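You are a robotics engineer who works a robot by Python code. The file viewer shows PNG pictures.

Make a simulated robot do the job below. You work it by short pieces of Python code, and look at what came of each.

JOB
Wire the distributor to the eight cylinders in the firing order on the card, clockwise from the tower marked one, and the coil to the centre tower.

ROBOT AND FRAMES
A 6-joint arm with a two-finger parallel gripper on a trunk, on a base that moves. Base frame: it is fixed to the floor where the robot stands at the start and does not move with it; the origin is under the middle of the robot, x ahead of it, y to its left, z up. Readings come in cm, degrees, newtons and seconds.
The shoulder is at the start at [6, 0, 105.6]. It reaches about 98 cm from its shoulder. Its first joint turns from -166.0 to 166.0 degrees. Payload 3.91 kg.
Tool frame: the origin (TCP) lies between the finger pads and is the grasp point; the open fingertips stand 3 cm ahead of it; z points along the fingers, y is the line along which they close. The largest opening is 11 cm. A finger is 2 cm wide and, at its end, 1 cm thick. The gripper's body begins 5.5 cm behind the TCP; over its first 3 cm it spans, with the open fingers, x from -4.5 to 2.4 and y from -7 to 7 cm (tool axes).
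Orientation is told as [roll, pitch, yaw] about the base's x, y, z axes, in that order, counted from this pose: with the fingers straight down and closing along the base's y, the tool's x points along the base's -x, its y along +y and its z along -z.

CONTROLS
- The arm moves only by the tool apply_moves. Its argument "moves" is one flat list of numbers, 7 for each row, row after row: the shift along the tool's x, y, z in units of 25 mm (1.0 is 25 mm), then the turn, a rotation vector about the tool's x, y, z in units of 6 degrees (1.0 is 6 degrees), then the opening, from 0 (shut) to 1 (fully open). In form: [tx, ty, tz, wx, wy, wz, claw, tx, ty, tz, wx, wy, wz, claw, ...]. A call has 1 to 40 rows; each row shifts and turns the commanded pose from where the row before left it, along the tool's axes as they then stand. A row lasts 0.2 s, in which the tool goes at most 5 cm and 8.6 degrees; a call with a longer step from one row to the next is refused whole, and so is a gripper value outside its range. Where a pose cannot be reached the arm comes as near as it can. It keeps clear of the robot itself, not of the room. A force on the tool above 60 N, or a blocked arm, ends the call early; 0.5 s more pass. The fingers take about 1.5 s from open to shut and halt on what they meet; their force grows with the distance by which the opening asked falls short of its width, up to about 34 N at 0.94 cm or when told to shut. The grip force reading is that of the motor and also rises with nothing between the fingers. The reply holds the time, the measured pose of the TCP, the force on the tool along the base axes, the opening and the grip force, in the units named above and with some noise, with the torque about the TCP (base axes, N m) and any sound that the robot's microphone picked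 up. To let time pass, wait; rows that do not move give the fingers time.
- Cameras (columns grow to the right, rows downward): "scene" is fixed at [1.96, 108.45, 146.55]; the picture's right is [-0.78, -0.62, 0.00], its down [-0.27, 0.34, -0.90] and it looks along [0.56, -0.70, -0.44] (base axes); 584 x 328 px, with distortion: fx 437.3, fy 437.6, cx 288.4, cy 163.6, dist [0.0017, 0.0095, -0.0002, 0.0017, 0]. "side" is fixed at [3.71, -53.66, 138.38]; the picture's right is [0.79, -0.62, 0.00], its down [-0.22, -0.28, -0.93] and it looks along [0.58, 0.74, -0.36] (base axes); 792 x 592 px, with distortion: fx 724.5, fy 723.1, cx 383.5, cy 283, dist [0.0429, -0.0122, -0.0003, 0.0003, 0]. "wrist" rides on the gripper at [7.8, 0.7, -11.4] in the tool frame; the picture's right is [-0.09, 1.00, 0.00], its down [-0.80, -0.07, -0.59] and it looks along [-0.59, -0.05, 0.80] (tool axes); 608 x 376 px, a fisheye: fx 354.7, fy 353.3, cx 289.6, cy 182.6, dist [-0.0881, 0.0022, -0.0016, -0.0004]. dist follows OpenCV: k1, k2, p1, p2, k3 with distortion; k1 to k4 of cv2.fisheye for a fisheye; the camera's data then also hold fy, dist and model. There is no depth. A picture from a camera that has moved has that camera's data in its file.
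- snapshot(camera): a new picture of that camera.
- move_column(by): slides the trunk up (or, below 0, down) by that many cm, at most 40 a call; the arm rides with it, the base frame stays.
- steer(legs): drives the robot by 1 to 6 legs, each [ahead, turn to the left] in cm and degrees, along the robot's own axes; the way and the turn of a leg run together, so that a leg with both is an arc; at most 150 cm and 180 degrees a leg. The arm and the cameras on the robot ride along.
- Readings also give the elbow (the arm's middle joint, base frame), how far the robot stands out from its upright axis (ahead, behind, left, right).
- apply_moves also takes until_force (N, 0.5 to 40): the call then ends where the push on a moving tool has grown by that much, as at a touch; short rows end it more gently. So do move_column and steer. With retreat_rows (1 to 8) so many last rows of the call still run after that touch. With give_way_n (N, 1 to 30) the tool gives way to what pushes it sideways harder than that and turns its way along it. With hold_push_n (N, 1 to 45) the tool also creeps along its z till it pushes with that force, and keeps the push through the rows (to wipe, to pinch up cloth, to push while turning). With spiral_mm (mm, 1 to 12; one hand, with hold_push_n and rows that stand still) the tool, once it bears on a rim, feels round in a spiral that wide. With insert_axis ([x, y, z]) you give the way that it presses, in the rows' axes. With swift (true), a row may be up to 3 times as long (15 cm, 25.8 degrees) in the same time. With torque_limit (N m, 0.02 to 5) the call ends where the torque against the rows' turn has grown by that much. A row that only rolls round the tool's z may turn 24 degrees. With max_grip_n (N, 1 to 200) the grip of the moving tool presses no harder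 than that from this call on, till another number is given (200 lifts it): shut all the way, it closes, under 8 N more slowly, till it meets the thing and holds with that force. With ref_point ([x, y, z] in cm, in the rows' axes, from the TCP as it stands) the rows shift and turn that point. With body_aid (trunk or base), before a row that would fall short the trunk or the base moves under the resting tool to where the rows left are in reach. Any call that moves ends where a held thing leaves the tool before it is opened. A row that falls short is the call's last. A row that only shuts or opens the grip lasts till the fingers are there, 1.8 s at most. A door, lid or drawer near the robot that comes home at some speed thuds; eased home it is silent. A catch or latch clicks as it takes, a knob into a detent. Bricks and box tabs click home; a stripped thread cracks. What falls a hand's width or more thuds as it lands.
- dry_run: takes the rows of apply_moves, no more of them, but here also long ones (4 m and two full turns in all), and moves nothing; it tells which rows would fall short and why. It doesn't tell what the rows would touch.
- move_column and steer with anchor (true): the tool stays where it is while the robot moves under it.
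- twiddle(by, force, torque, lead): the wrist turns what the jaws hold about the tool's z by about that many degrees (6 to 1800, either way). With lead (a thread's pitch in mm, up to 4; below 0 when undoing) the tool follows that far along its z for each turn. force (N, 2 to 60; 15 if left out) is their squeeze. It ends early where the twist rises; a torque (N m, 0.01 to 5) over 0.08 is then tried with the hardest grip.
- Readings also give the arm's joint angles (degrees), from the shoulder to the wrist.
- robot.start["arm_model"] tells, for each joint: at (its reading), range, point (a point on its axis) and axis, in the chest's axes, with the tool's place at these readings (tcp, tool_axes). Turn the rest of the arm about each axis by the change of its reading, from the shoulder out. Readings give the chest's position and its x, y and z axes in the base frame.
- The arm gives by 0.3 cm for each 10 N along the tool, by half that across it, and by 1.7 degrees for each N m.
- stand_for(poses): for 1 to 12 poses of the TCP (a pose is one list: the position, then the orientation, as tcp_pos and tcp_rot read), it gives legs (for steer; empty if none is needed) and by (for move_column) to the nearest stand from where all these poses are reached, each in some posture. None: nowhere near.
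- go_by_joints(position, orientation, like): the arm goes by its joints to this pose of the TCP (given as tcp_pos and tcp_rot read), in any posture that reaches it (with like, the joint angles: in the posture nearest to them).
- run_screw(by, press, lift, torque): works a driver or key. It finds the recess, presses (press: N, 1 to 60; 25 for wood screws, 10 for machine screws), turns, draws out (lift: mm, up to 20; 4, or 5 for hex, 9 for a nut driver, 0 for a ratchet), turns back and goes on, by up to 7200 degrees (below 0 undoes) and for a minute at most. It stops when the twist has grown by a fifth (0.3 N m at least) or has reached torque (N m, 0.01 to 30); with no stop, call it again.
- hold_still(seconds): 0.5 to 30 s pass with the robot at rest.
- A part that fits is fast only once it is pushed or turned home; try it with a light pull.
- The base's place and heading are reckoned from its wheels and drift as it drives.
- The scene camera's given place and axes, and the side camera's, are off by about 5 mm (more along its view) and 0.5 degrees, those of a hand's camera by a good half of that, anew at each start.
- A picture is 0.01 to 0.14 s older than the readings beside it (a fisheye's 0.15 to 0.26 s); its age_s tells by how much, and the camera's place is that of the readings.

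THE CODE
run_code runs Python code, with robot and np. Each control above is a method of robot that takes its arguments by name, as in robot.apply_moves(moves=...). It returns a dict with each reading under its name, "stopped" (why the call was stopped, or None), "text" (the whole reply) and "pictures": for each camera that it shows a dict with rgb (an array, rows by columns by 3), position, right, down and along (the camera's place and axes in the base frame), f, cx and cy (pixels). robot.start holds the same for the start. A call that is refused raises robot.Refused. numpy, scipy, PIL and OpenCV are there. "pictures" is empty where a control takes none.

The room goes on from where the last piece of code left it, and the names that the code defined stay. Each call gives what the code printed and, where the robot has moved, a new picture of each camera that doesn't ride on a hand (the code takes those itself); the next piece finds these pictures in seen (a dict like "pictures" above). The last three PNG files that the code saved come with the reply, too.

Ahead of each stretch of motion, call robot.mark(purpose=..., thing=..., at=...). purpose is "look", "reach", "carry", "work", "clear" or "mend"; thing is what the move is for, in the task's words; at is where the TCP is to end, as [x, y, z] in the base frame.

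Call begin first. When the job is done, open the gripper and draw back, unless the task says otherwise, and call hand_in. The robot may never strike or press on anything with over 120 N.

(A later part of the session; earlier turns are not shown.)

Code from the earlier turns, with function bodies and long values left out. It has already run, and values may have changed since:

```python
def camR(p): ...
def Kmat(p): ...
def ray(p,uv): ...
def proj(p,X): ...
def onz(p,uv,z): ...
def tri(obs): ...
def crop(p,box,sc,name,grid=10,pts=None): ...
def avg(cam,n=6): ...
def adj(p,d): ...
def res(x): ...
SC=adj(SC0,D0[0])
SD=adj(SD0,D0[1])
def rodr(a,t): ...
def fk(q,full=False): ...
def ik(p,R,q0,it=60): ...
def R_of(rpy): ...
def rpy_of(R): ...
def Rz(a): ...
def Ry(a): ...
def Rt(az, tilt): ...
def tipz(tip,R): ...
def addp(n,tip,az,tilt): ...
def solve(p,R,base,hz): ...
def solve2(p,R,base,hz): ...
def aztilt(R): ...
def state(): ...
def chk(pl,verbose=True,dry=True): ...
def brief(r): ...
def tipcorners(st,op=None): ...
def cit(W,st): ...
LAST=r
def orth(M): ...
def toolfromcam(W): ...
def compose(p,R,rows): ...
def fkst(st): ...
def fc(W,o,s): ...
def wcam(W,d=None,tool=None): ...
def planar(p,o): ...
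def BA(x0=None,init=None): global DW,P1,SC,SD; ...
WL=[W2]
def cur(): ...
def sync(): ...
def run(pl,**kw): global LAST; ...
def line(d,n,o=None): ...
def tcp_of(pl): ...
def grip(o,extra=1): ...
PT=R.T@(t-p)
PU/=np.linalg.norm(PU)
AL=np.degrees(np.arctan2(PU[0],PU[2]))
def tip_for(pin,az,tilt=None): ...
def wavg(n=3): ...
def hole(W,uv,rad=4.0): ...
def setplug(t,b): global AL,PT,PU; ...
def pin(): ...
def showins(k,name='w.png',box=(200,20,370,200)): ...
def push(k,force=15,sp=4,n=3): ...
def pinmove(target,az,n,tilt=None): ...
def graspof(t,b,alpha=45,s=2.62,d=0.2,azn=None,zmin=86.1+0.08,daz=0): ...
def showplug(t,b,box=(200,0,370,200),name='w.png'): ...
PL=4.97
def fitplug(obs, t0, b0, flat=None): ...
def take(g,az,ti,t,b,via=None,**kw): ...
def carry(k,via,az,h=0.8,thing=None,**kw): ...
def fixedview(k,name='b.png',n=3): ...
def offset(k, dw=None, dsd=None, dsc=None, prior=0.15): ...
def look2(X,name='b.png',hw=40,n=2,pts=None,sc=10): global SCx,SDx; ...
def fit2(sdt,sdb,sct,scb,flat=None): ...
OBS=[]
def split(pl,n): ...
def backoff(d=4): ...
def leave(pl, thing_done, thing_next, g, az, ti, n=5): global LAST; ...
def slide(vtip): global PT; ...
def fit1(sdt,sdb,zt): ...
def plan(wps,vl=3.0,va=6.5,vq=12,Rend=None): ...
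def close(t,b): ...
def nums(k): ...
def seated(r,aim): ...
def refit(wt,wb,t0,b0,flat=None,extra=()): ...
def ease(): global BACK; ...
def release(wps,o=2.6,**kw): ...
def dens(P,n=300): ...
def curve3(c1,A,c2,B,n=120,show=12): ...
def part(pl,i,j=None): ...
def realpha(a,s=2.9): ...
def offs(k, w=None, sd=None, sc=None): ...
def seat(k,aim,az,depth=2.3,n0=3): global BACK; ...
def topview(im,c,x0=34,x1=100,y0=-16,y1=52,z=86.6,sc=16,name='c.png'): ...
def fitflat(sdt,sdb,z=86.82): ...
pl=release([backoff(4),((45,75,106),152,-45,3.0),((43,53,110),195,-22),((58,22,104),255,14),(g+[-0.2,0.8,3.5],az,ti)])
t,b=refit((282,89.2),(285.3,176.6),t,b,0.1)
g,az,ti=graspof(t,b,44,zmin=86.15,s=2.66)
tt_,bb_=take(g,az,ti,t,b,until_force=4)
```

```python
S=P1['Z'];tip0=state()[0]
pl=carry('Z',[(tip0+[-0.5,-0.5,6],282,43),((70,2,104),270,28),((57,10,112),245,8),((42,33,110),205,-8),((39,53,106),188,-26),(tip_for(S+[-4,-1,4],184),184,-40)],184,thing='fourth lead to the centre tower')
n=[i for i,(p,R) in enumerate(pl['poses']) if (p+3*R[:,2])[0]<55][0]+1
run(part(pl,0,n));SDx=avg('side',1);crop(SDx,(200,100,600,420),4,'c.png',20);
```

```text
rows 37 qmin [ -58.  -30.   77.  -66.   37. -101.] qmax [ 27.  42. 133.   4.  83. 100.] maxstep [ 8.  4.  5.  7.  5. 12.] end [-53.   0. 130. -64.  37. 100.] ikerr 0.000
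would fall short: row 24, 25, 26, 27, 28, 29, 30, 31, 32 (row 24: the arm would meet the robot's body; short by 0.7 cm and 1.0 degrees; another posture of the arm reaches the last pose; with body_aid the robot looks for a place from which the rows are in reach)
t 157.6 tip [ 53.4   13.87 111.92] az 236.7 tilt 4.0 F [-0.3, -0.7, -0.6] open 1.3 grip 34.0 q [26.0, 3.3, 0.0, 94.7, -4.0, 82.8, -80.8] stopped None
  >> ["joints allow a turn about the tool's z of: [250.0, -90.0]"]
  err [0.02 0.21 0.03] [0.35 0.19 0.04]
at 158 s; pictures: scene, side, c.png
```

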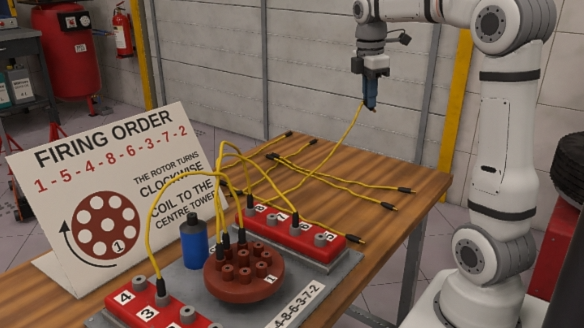

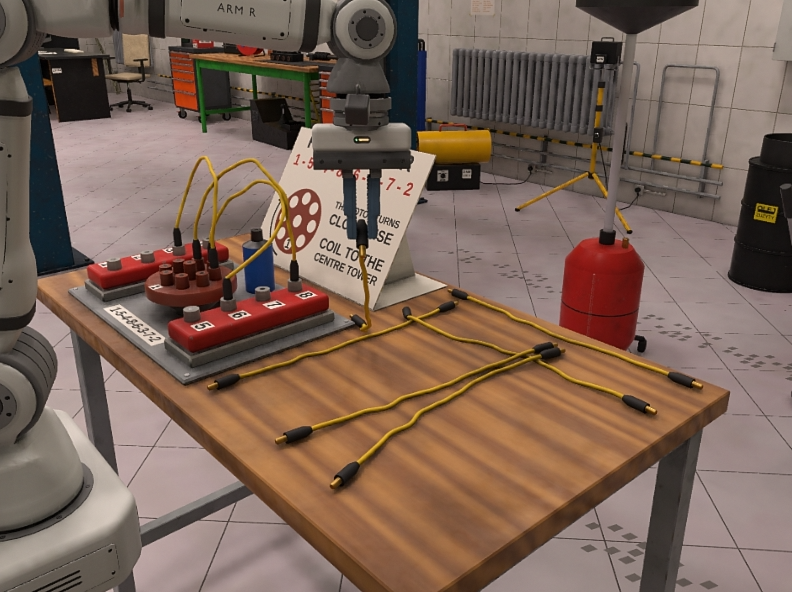

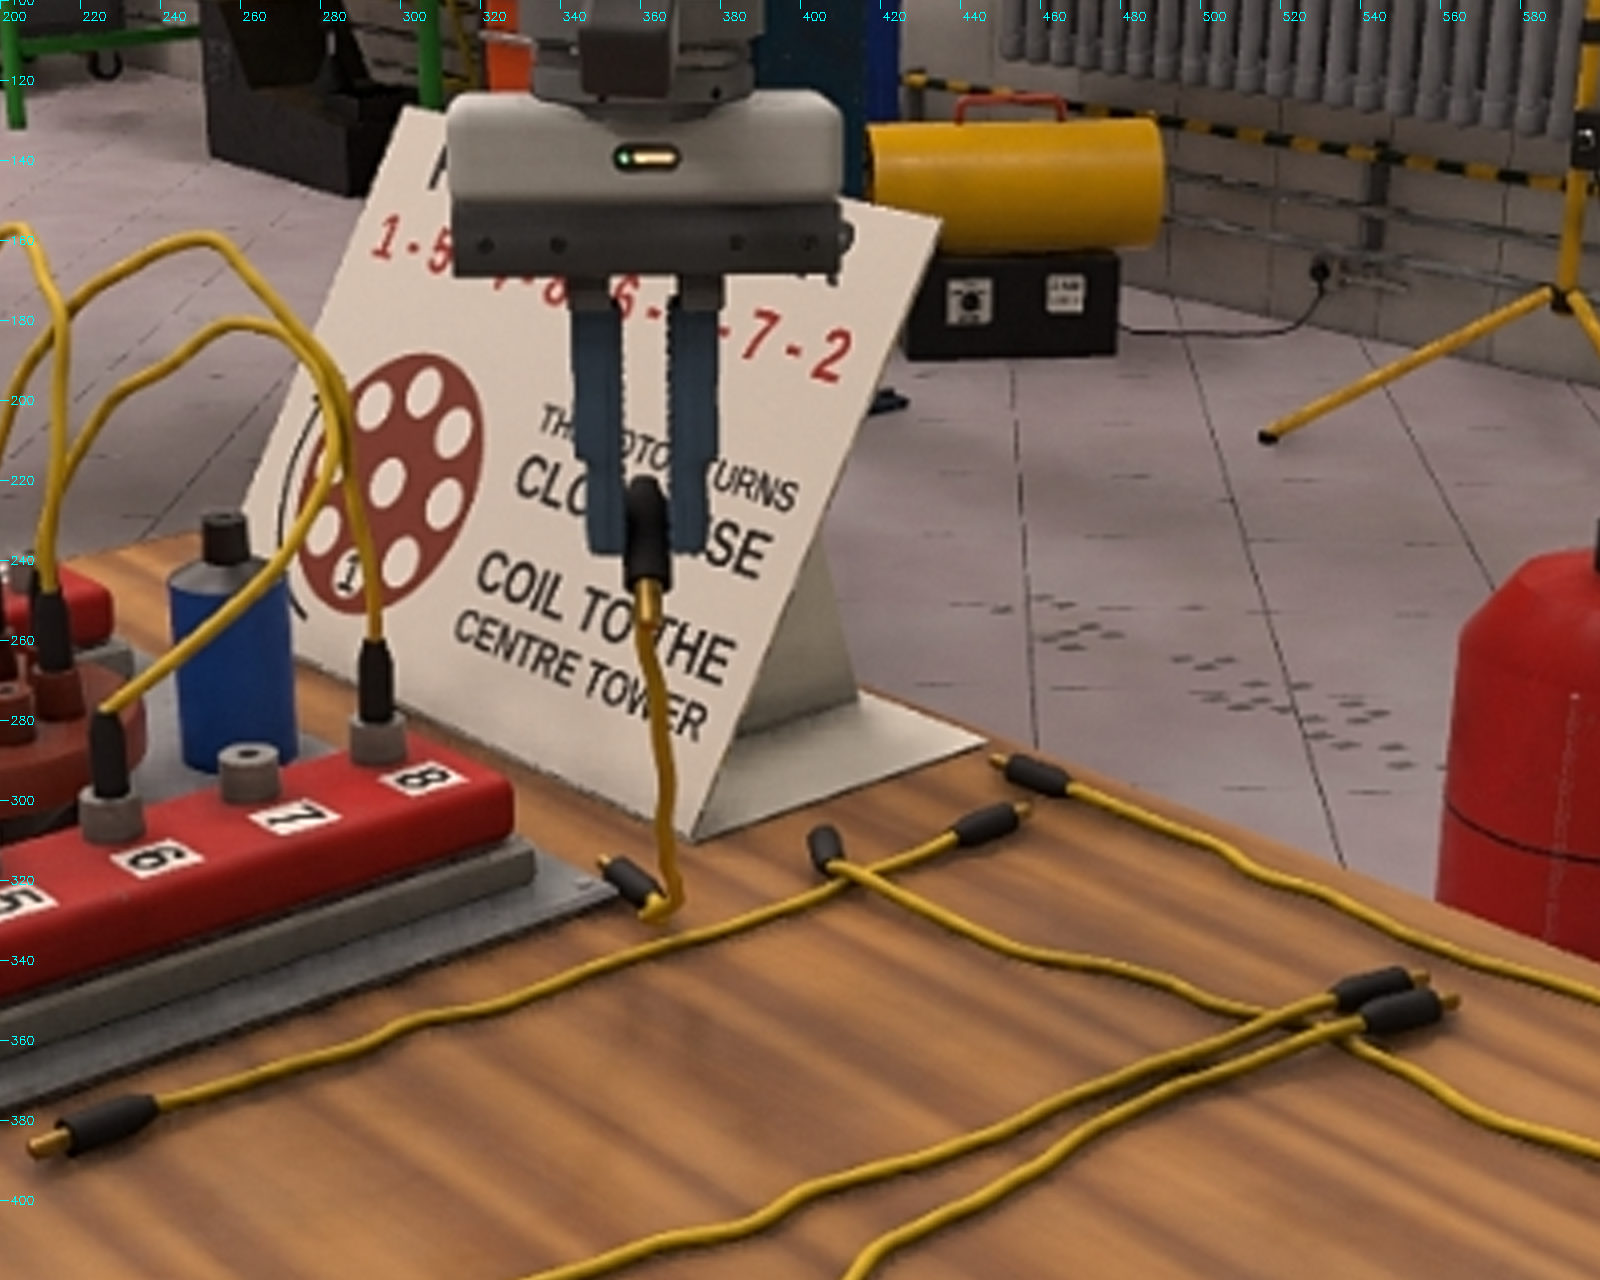

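```python
S=P1['coil'];print(S)
pl=carry('coil',[((60,19,124),210,-25),((68,27,129),185,-42),((69.5,40,124),150,-44),((69,53,118),108,-44),(tip_for(S+[1.5,-1,7],90),90,-AL)],90,thing='fourth lead to the coil')
CF3=curve3(SD,[(212,247),(213,225),(215,200),(215,180),(210,165),(203,156),(197,160),(190,178),(184,198),(176,227)],SC,[(241,228),(238,210),(231,188),(222,176),(205,171),(185,172),(165,182),(153,205),(147,230),(150,255),(159,278)])
```

```text
[65.04 63.11 98.81]
rows 33 qmin [-41.  -3.  42. -44.  54. -81.] qmax [ 30.  46.  95.  24. 115. 130.] maxstep [ 5.  5.  6.  8.  6. 12.] end [-41.  45.  56. -32. 109. 130.] ikerr 0.057
would fall short: row 29 (row 29: joint 5 at its end (1 is at the shoulder); short by 1.9 cm and 3.0 degrees; another posture of the arm reaches the last pose; with body_aid the robot looks for a place from which the rows are in reach)
len 40.4 maxgap 0.29
[[54.5, 59.6, 98.3], [55.0, 59.6, 102.0], [55.8, 59.8, 105.5], [56.8, 60.9, 108.9], [57.6, 63.6, 111.2], [58.3, 67.1, 112.3], [59.6, 70.5, 112.0], [59.3, 73.8, 110.4], [58.9, 76.0, 107.5], [58.2, 77.4, 104.2], [57.1, 78.1, 100.8], [55.7, 78.0, 97.4]]
at 158 s; pictures: scene, side
```

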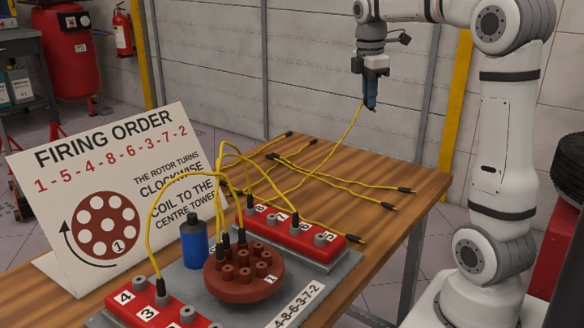

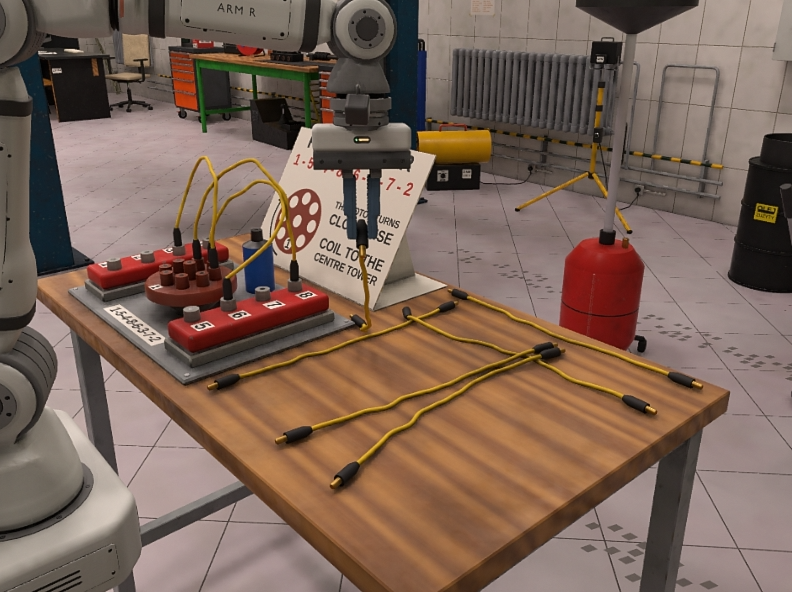

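```python
def qat(tip,az,tilt,q0=(-41,45,56,-32,109,130),dz=0):
    Rch=np.array(LAST['chest axes']).T;pc=np.array(LAST['chest position'])+[0,0,dz];R=Rt(az,tilt)
    q,e=ik(Rch.T@(np.array(tip)-3*R[:,2]-pc),Rch.T@R,q0);return q.round(),round(e,3)
for tip in [(68,56,116),(67.5,61,109),(67,63,104),(65,63.1,102),(65,63.1,100)]:
    for az,ti in [(90,-44),(90,-35),(98,-44),(98,-35),(108,-44)]: print(tip,az,ti,*qat(tip,az,ti))
```

```text
(68, 56, 116) 90 -44 [-35.  42.  39. -41. 115. 112.] 0.12
(68, 56, 116) 90 -35 [-33.  39.  41. -32. 115. 114.] 0.039
(68, 56, 116) 98 -44 [-36.  37.  49. -41. 113. 109.] 0.0
(68, 56, 116) 98 -35 [-34.  35.  49. -33. 110. 109.] 0.0
(68, 56, 116) 108 -44 [-37.  32.  58. -42. 104. 105.] 0.0
(67.5, 61, 109) 90 -44 [-39.  46.  43. -37. 115. 121.] 0.039
(67.5, 61, 109) 90 -35 [-37.  42.  47. -29. 111. 122.] 0.0
(67.5, 61, 109) 98 -44 [-40.  42.  51. -38. 110. 117.] 0.0
(67.5, 61, 109) 98 -35 [-38.  39.  53. -31. 106. 117.] 0.0
(67.5, 61, 109) 108 -44 [-41.  37.  60. -40. 101. 113.] 0.0
(67, 63, 104) 90 -44 [-40.  48.  48. -34. 113. 126.] 0.0
(67, 63, 104) 90 -35 [-38.  44.  52. -27. 106. 127.] 0.0
(67, 63, 104) 98 -44 [-41.  44.  55. -36. 106. 123.] 0.0
(67, 63, 104) 98 -35 [-39.  41.  58. -29. 101. 122.] 0.0
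(67, 63, 104) 108 -44 [-43.  39.  64. -39.  98. 118.] 0.0
(65, 63.1, 102) 90 -44 [-41.  45.  56. -33. 109. 131.] 0.0
(65, 63.1, 102) 90 -35 [-40.  41.  60. -26. 102. 131.] 0.0
(65, 63.1, 102) 98 -44 [-43.  42.  62. -35. 103. 127.] 0.0
(65, 63.1, 102) 98 -35 [-41.  38.  65. -29.  97. 126.] 0.0
(65, 63.1, 102) 108 -44 [-44.  38.  70. -38.  95. 122.] 0.0
(65, 63.1, 100) 90 -44 [-41.  46.  58. -32. 106. 132.] 0.0
(65, 63.1, 100) 90 -35 [-40.  42.  62. -26. 100. 132.] 0.0
(65, 63.1, 100) 98 -44 [-43.  42.  64. -35. 101. 128.] 0.0
(65, 63.1, 100) 98 -35 [-41.  39.  67. -29.  95. 127.] 0.0
(65, 63.1, 100) 108 -44 [-44.  38.  72. -38.  93. 123.] 0.0
at 158 s; pictures: none, as the robot has not moved
```

```python
pl=carry('coil',[((60,19,124),210,-25),((68,27,129),185,-42),((69.5,40,124),150,-42),((69.3,53,118),112,-38),((68,62,108.5),97,-36),((66.8,63,104.5),93,-41)],90.5,thing='fourth lead to the coil')
d=robot.dry_run(moves=pl['rows'].ravel().tolist())['text']
if 'every row' in d:
    run(pl);WL[0]=wavg(2);showins('coil');fixedview('coil');nums('coil')
```

```text
rows 32 qmin [-41.  -3.  49. -40.  55. -81.] qmax [ 30.  45.  95.  24. 109. 130.] maxstep [ 5.  5.  6.  8.  6. 12.] end [-41.  45.  56. -33. 108. 130.] ikerr 0.000
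every row is in reach
t 164.7 tip [ 65.15  62.76 101.98] az 90.8 tilt -44.1 F [-0.3, 0.4, 0.2] open 1.3 grip 34.1 q [-41.2, 44.6, 0.0, 57.4, -32.9, 107.7, 130.2] stopped None
  >> ["joints allow a turn about the tool's z of: [40.0, -300.0]"]
  err [ 0.12 -0.31 -0.19] [-0.33 -0.08  0.29]
pin-socket [ 0.13 -0.33  0.62]
[[257.1, 226.46], [255.81, 229.38]]
[[191.99, 210.73], [191.41, 214.23]]
wrist pin, hole [[282.1, 80.9], [278.1, 66.7]]
at 165 s; pictures: scene, side, w.png, b.png
```

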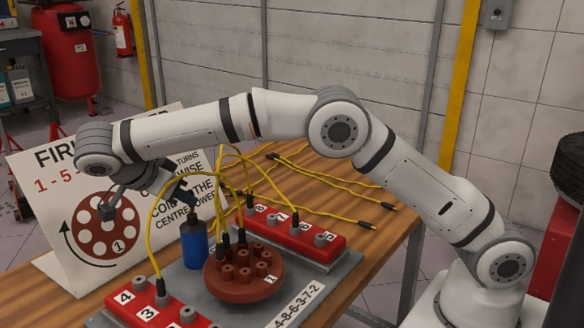

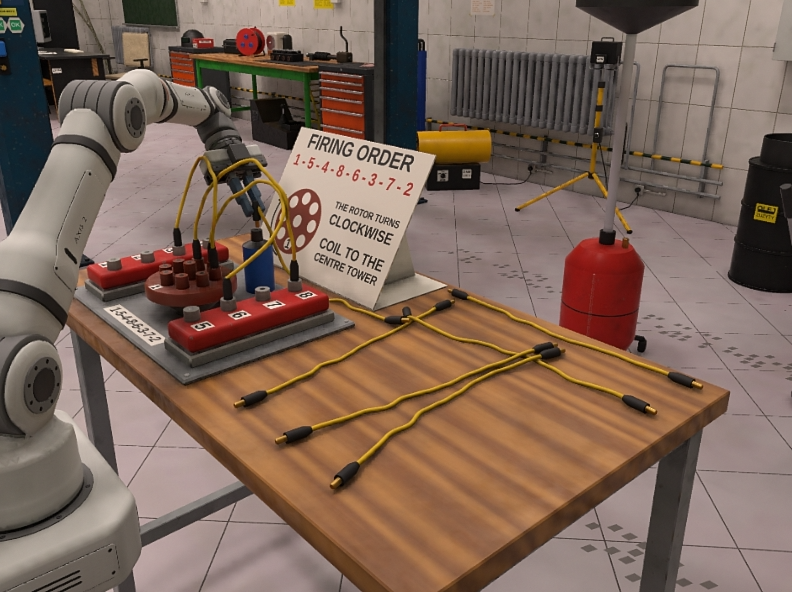

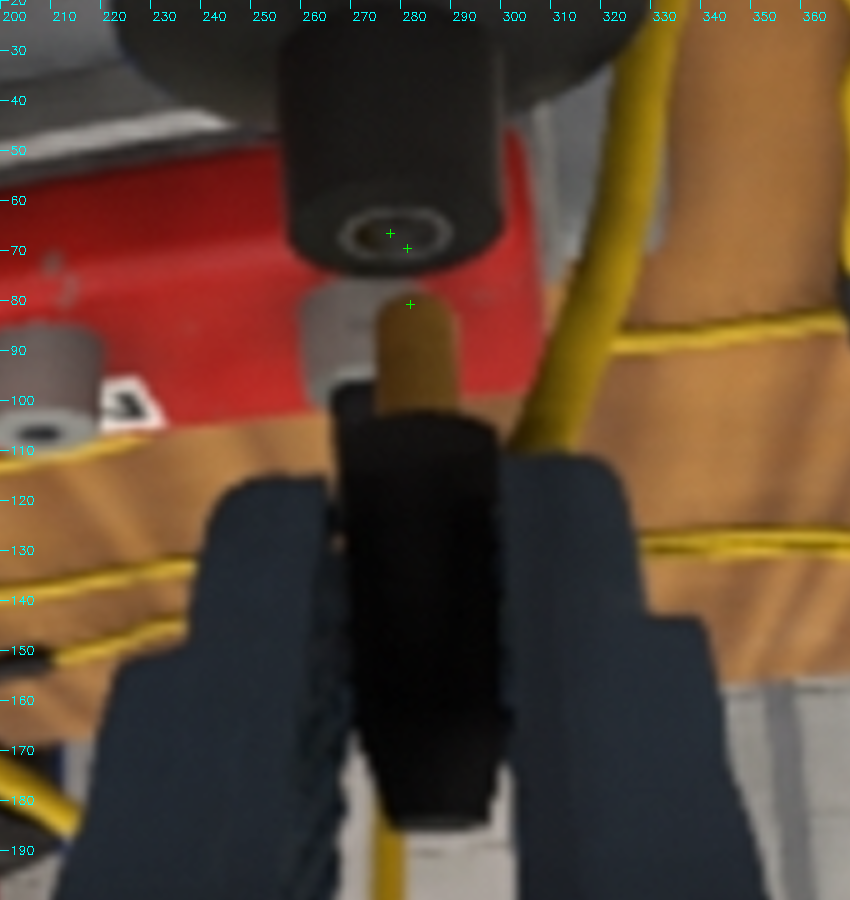

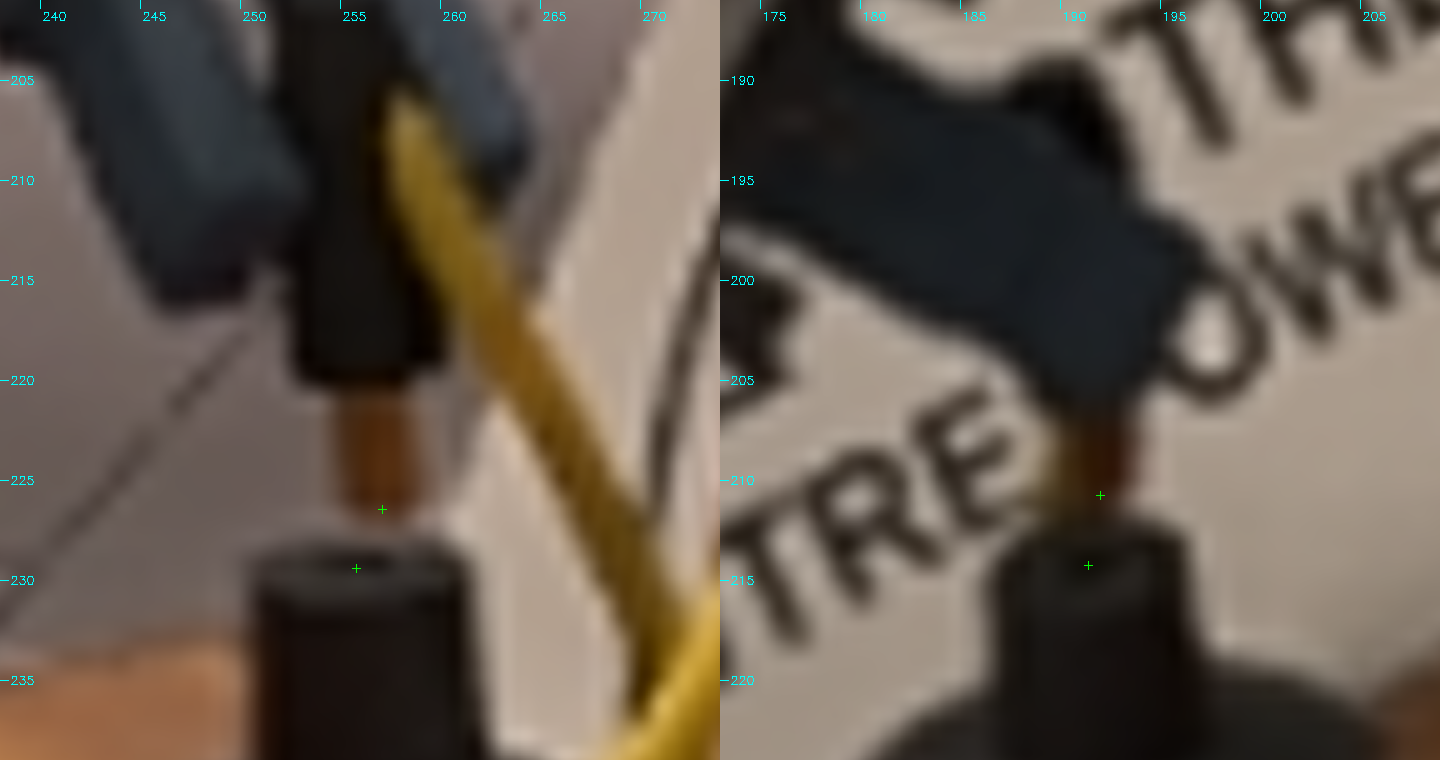

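```python
slide(79.3)
aim=offs('coil',w=(282.6,279.2),sd=(257.0,255.85),sc=(192.0,191.4))
r=seat('coil',aim,90.5);showins('coil',name='a.png')
look2([76,36,87],hw=45,sc=9);topview(SDx,SD)
```

```text
slide 0.09
d [np.float64(-0.5294804147757759), np.float64(-0.17274373637022222), np.float64(-0.01715530330457682)]
delta [-0.02  0.02] true offset [ 0.11 -0.31]
t 165.8 tip [ 64.83  63.09 101.59] az 90.3 tilt -43.9 F [0.8, 0.4, -0.6] open 1.29 grip 34.2 q [-41.5, 45.2, 0.0, 56.8, -32.5, 108.1, 130.9] stopped None
  >> ["joints allow a turn about the tool's z of: [40.0, -300.0]"]
  err [-0.21  0.04 -0.12] [-0.17 -0.12 -0.16]
  off [-0.21  0.02  0.14]
t 167.5 tip [ 65.05  63.19 100.12] az 90.3 tilt -44.3 F [-1.9, -2.4, 14.7] open 1.29 grip 33.8 q [-41.4, 46.1, 0.0, 57.9, -32.4, 106.5, 131.8] stopped None
  >> ["joints allow a turn about the tool's z of: [40.0, -300.0]", 'heard: snap']
  err [0.01 0.15 0.96] [-0.52 -0.1  -0.23]
pin-socket [ 0.01  0.11 -1.32]
pin-socket [ 0.03  0.09 -1.32]
box origin 348.0 283.0 scale 9 second panel at 810
box origin 203.0 160.0 scale 9 second panel at 810
at 168 s; pictures: scene, side, a.png, b.png, c.png
```

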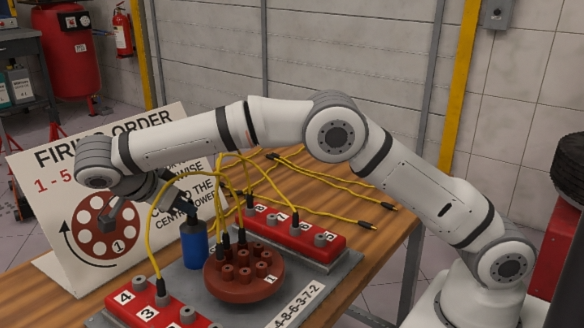

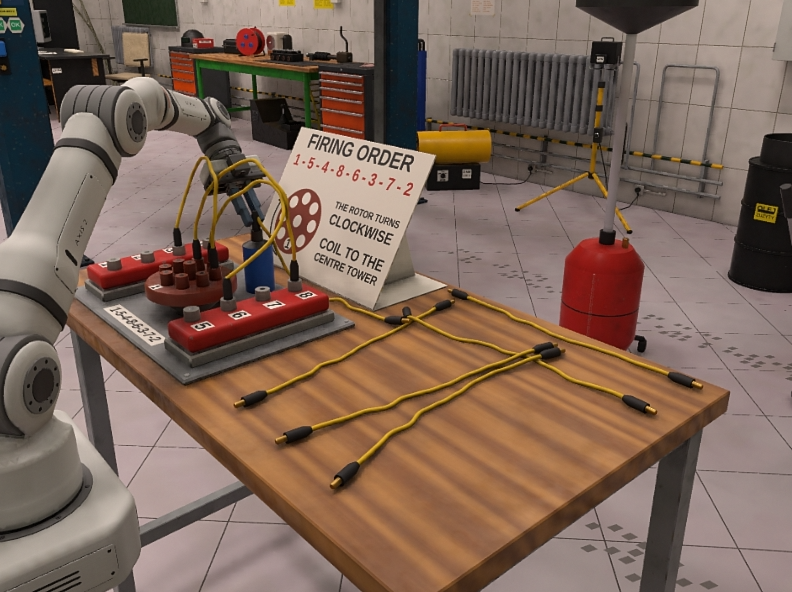

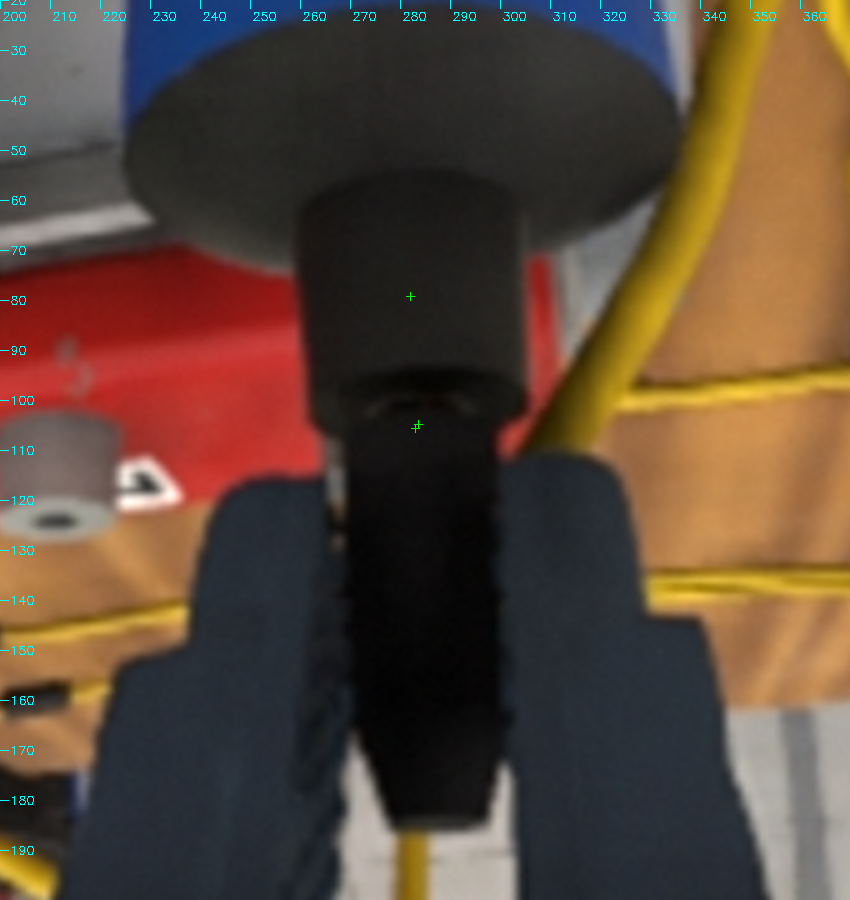

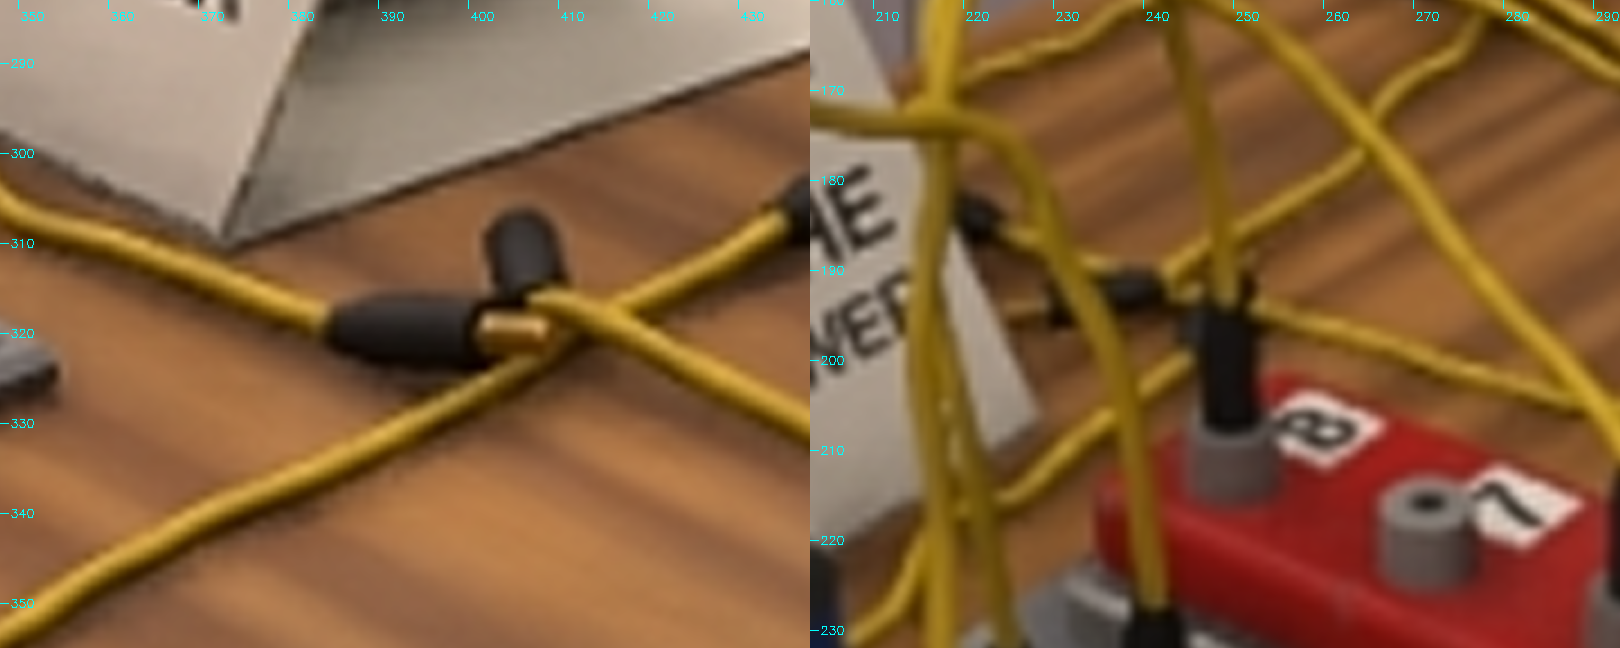

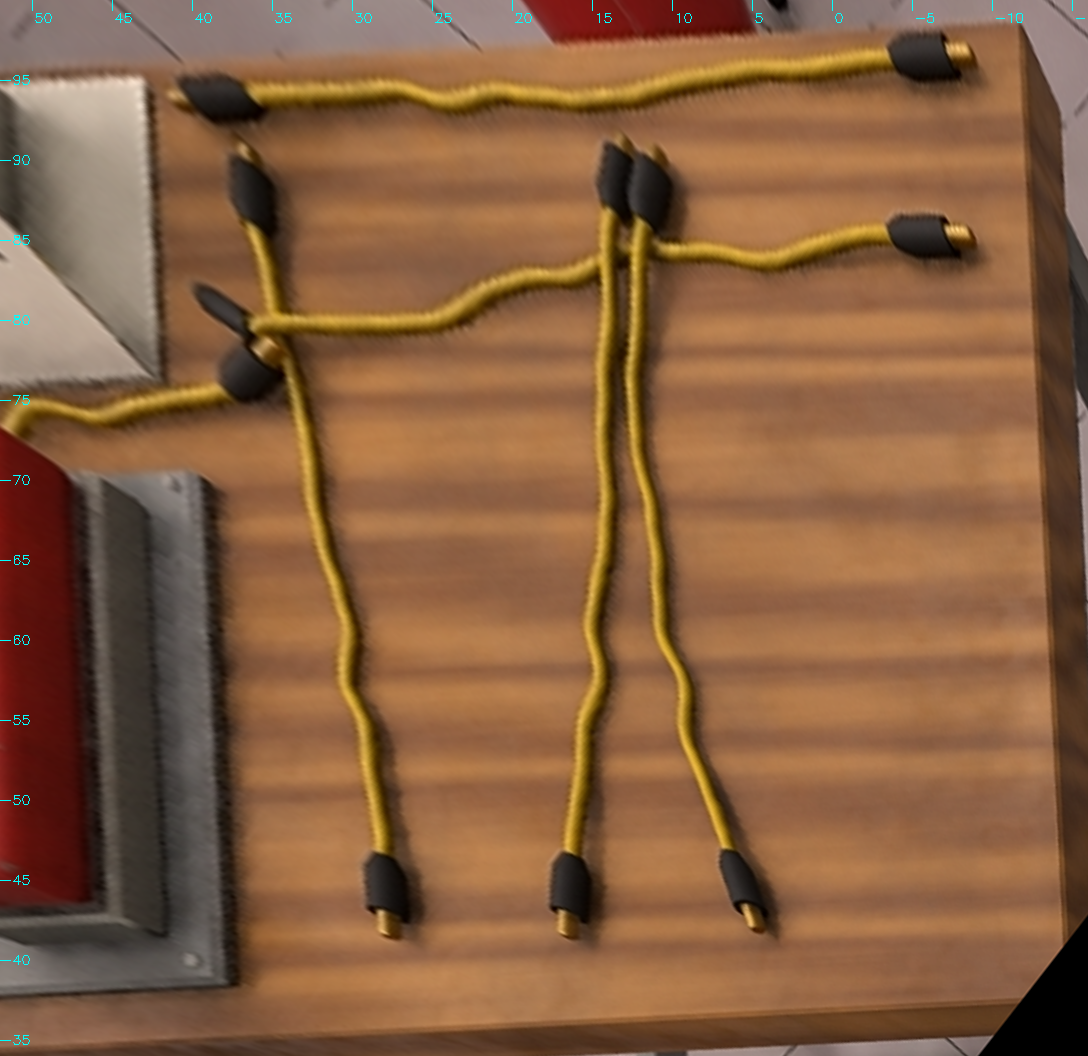

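```python
ease();showins('coil',name='a.png')
t,b=fit2((408,319.5),(384.7,319.3),(251.7,190.8),(245.3,199))
g,az,ti=graspof(t,b,68,azn=320,zmin=86.18,s=2.72,d=0.3)
```

```text
t 168.1 tip [ 65.05  63.24 100.  ] az 90.4 tilt -43.7 F [-3.3, -3.7, -3.6] open 1.29 grip 34.4 q [-41.2, 45.7, 0.0, 58.2, -31.9, 106.2, 131.6] stopped None
  >> ["joints allow a turn about the tool's z of: [40.0, -300.0]"]
pin-socket [ 0.01  0.16 -1.44]
tip [77.09 33.12 87.52] back [75.4  37.71 86.66] res [ 0.6  1.2 -0.9 -0.5  0.3 -2.6 -0.7  1.3  0. ]
grasp [76.18 35.58 86.76] az 290.2 tilt 32.0 pitch -10.0 depth 0.30
at 168 s; pictures: scene, side, a.png
```

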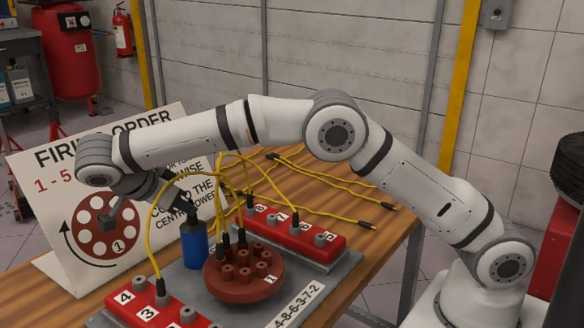

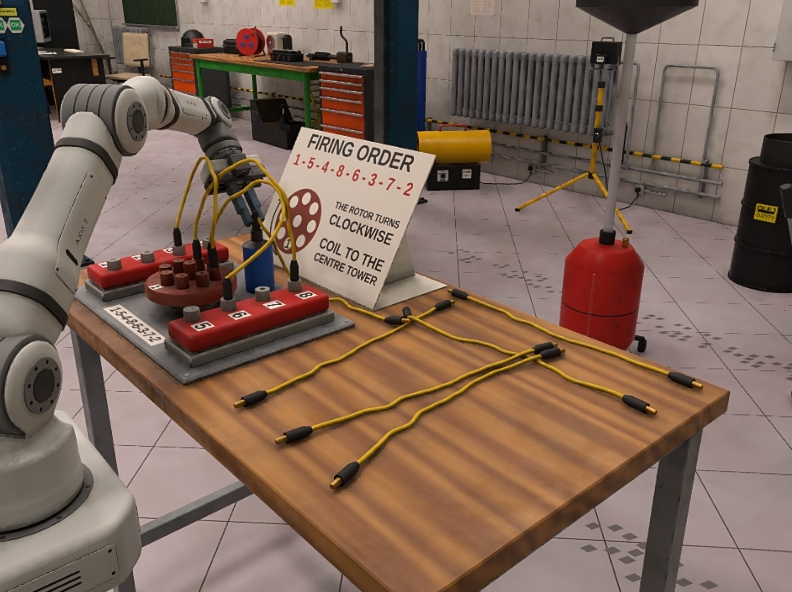

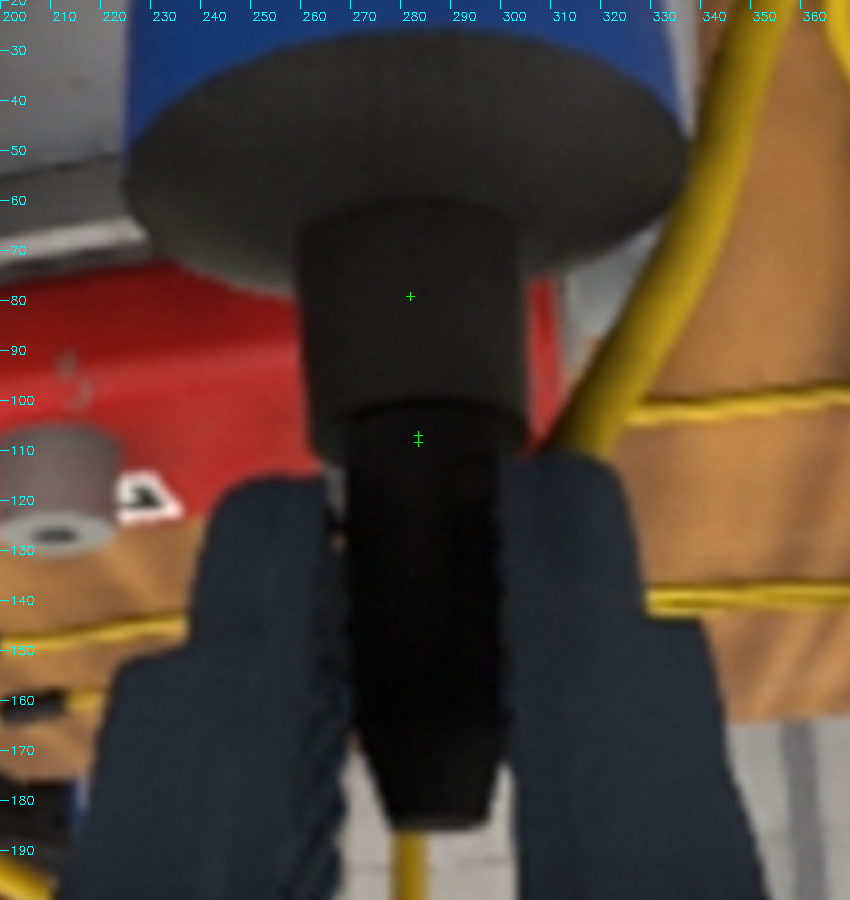

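```python
g,az,ti=graspof(t,b,68,azn=320,zmin=86.18,s=2.72,d=0.3,daz=7)
pl=release([((66,65,103),92,-42),((68,63.5,109),100,-33,2.8),((70,55,115),135,-22),((73,42,111),215,-5),((75,36,99),288,20),(g+[-0.3,0.2,4],az,ti)],o=2.4)
d=robot.dry_run(moves=pl['rows'][:40].ravel().tolist())['text'];print(d,len(pl['rows']))
if 'every row' in d:
    leave(pl,'fourth lead, seated in the coil','fourth lead, plug for the centre tower',g,az,ti);showplug(t,b,(150,0,420,220));look2(g,hw=30,sc=13)
```

```text
grasp [76.18 35.58 86.76] az 297.2 tilt 32.0 pitch -10.0 depth 0.30
rows 39 qmin [-42.  18.  46. -40.  54. -90.] qmax [ -5.  48.  93.   2. 110. 132.] maxstep [2. 4. 6. 6. 6. 9.] end [-12.  32.  93. -40.  54. -80.] ikerr 0.000
every row is in reach 41
t 177.9 tip [75.89 35.99 90.77] az 297.0 tilt 31.8 F [-0.6, 0.2, -0.1] open 2.81 grip 0.1 q [-12.6, 32.2, 0.0, 92.9, -39.4, 54.2, -79.5] stopped None
  >> ["joints allow a turn about the tool's z of: [250.0, -90.0]"]
  err [0.02 0.21 0.02] [ 0.15  0.06 -0.15]
proj [[288.7, 79.3], [285.5, 167.9]]
box origin 365.0 297.0 scale 13 second panel at 780
box origin 218.0 172.0 scale 13 second panel at 780
at 178 s; pictures: scene, side, w.png, b.png
```

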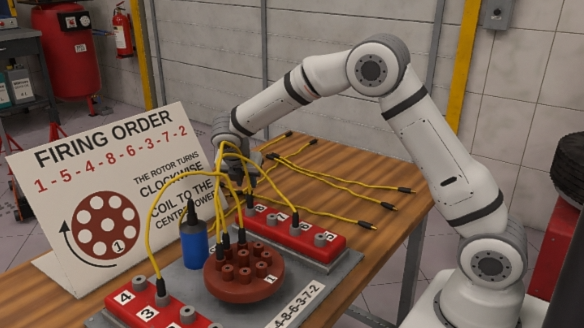

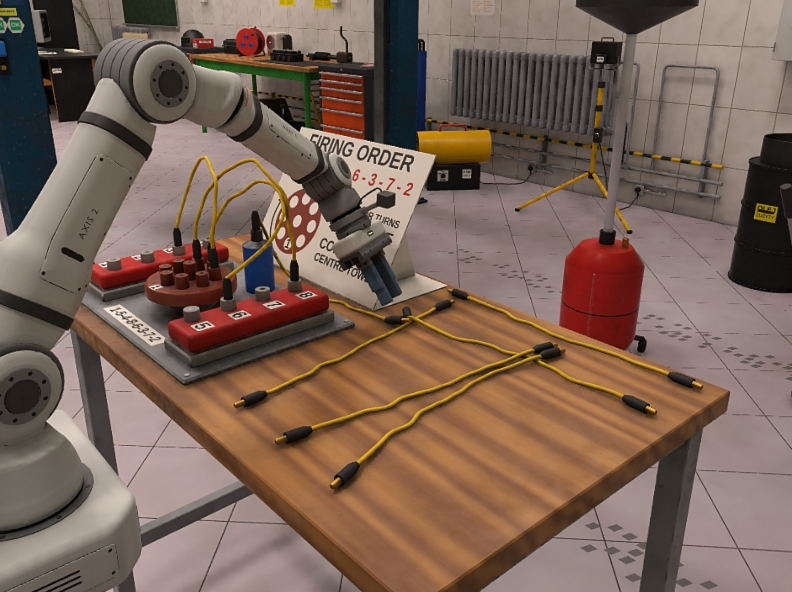

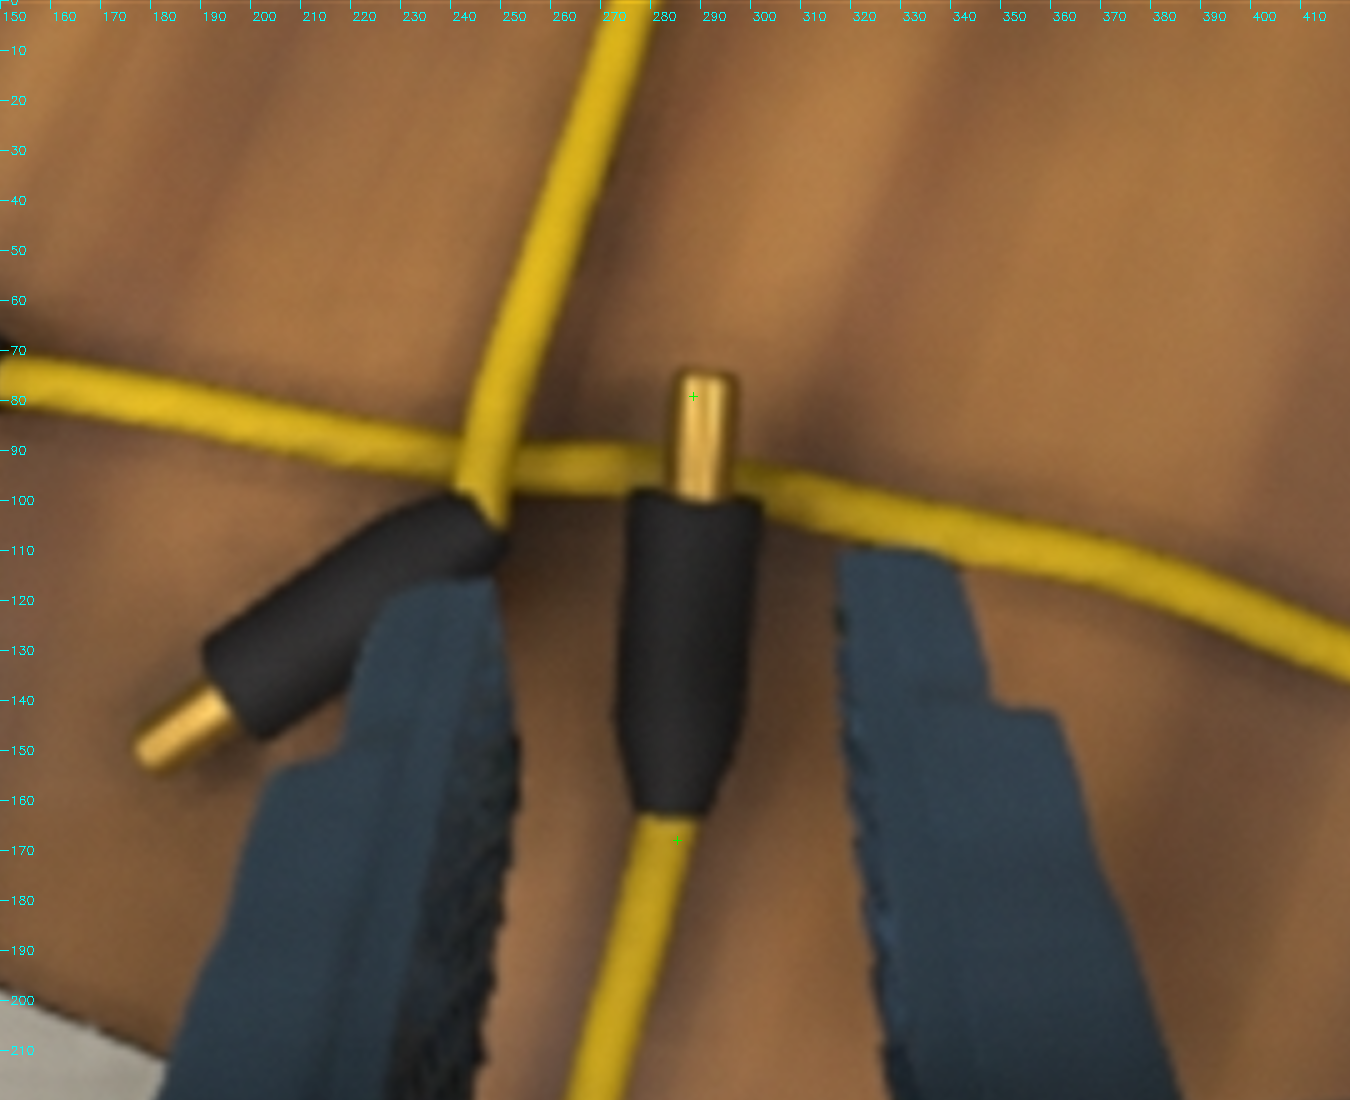

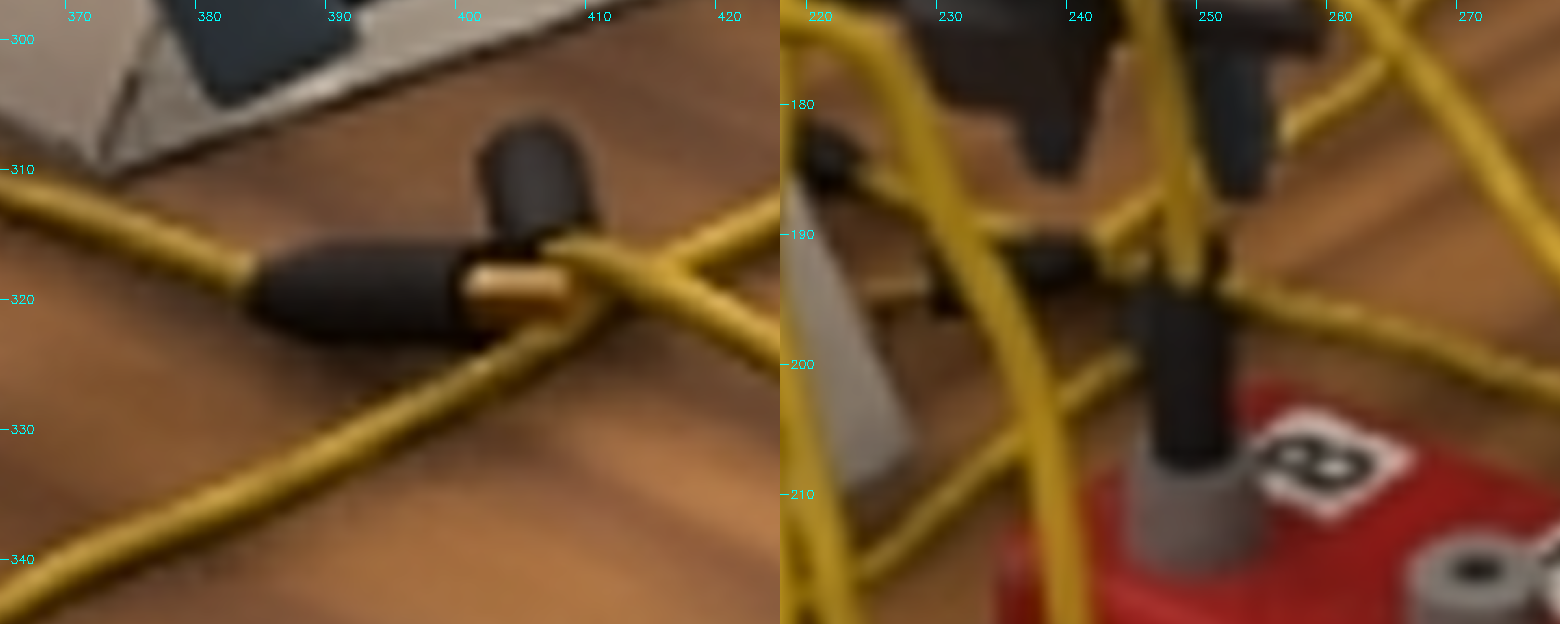

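```python
OBS[:]=[(SD,0,(408.3,319.5),.8),(SD,PL,(384.5,319.3),.7)]
t,b=refit((290.8,74),(283.3,163.4),t,b)
g,az,ti=graspof(t,b,68,azn=320,zmin=86.17,s=2.8,d=0.3,daz=4)
tt_,bb_=take(g,az,ti,t,b,via=[(g+[0,0,2],az,ti,2.2)],until_force=4);print(tt_,bb_);showplug(t,b,(200,30,370,220))
```

```text
tip [77.05 32.88 87.89] back [75.6  37.5  86.79] off [-0.22  0.   -0.03] res [-0.   0.5  0.1 -0.5 -0.1  0.   0.4 -0.7 -0.  -0.9  0.  -0.4]
grasp [76.25 35.42 86.98] az 291.3 tilt 34.8 pitch -12.8 depth 0.30
t 180.0 tip [76.35 35.42 86.95] az 291.2 tilt 34.9 F [-0.2, -0.5, 0.2] open 2.17 grip 0.1 q [-13.1, 37.2, 0.0, 92.0, -43.7, 55.1, -69.4] stopped None
  >> ["joints allow a turn about the tool's z of: [240.0, -100.0]"]
  err [ 0.09 -0.   -0.03] [-0.01 -0.24 -0.11]
[2.69 0.26 3.73] [-1.91 -0.06  1.87]
proj [[285.2, 69.8], [287.2, 181.6]]
at 180 s; pictures: scene, side, w.png
```

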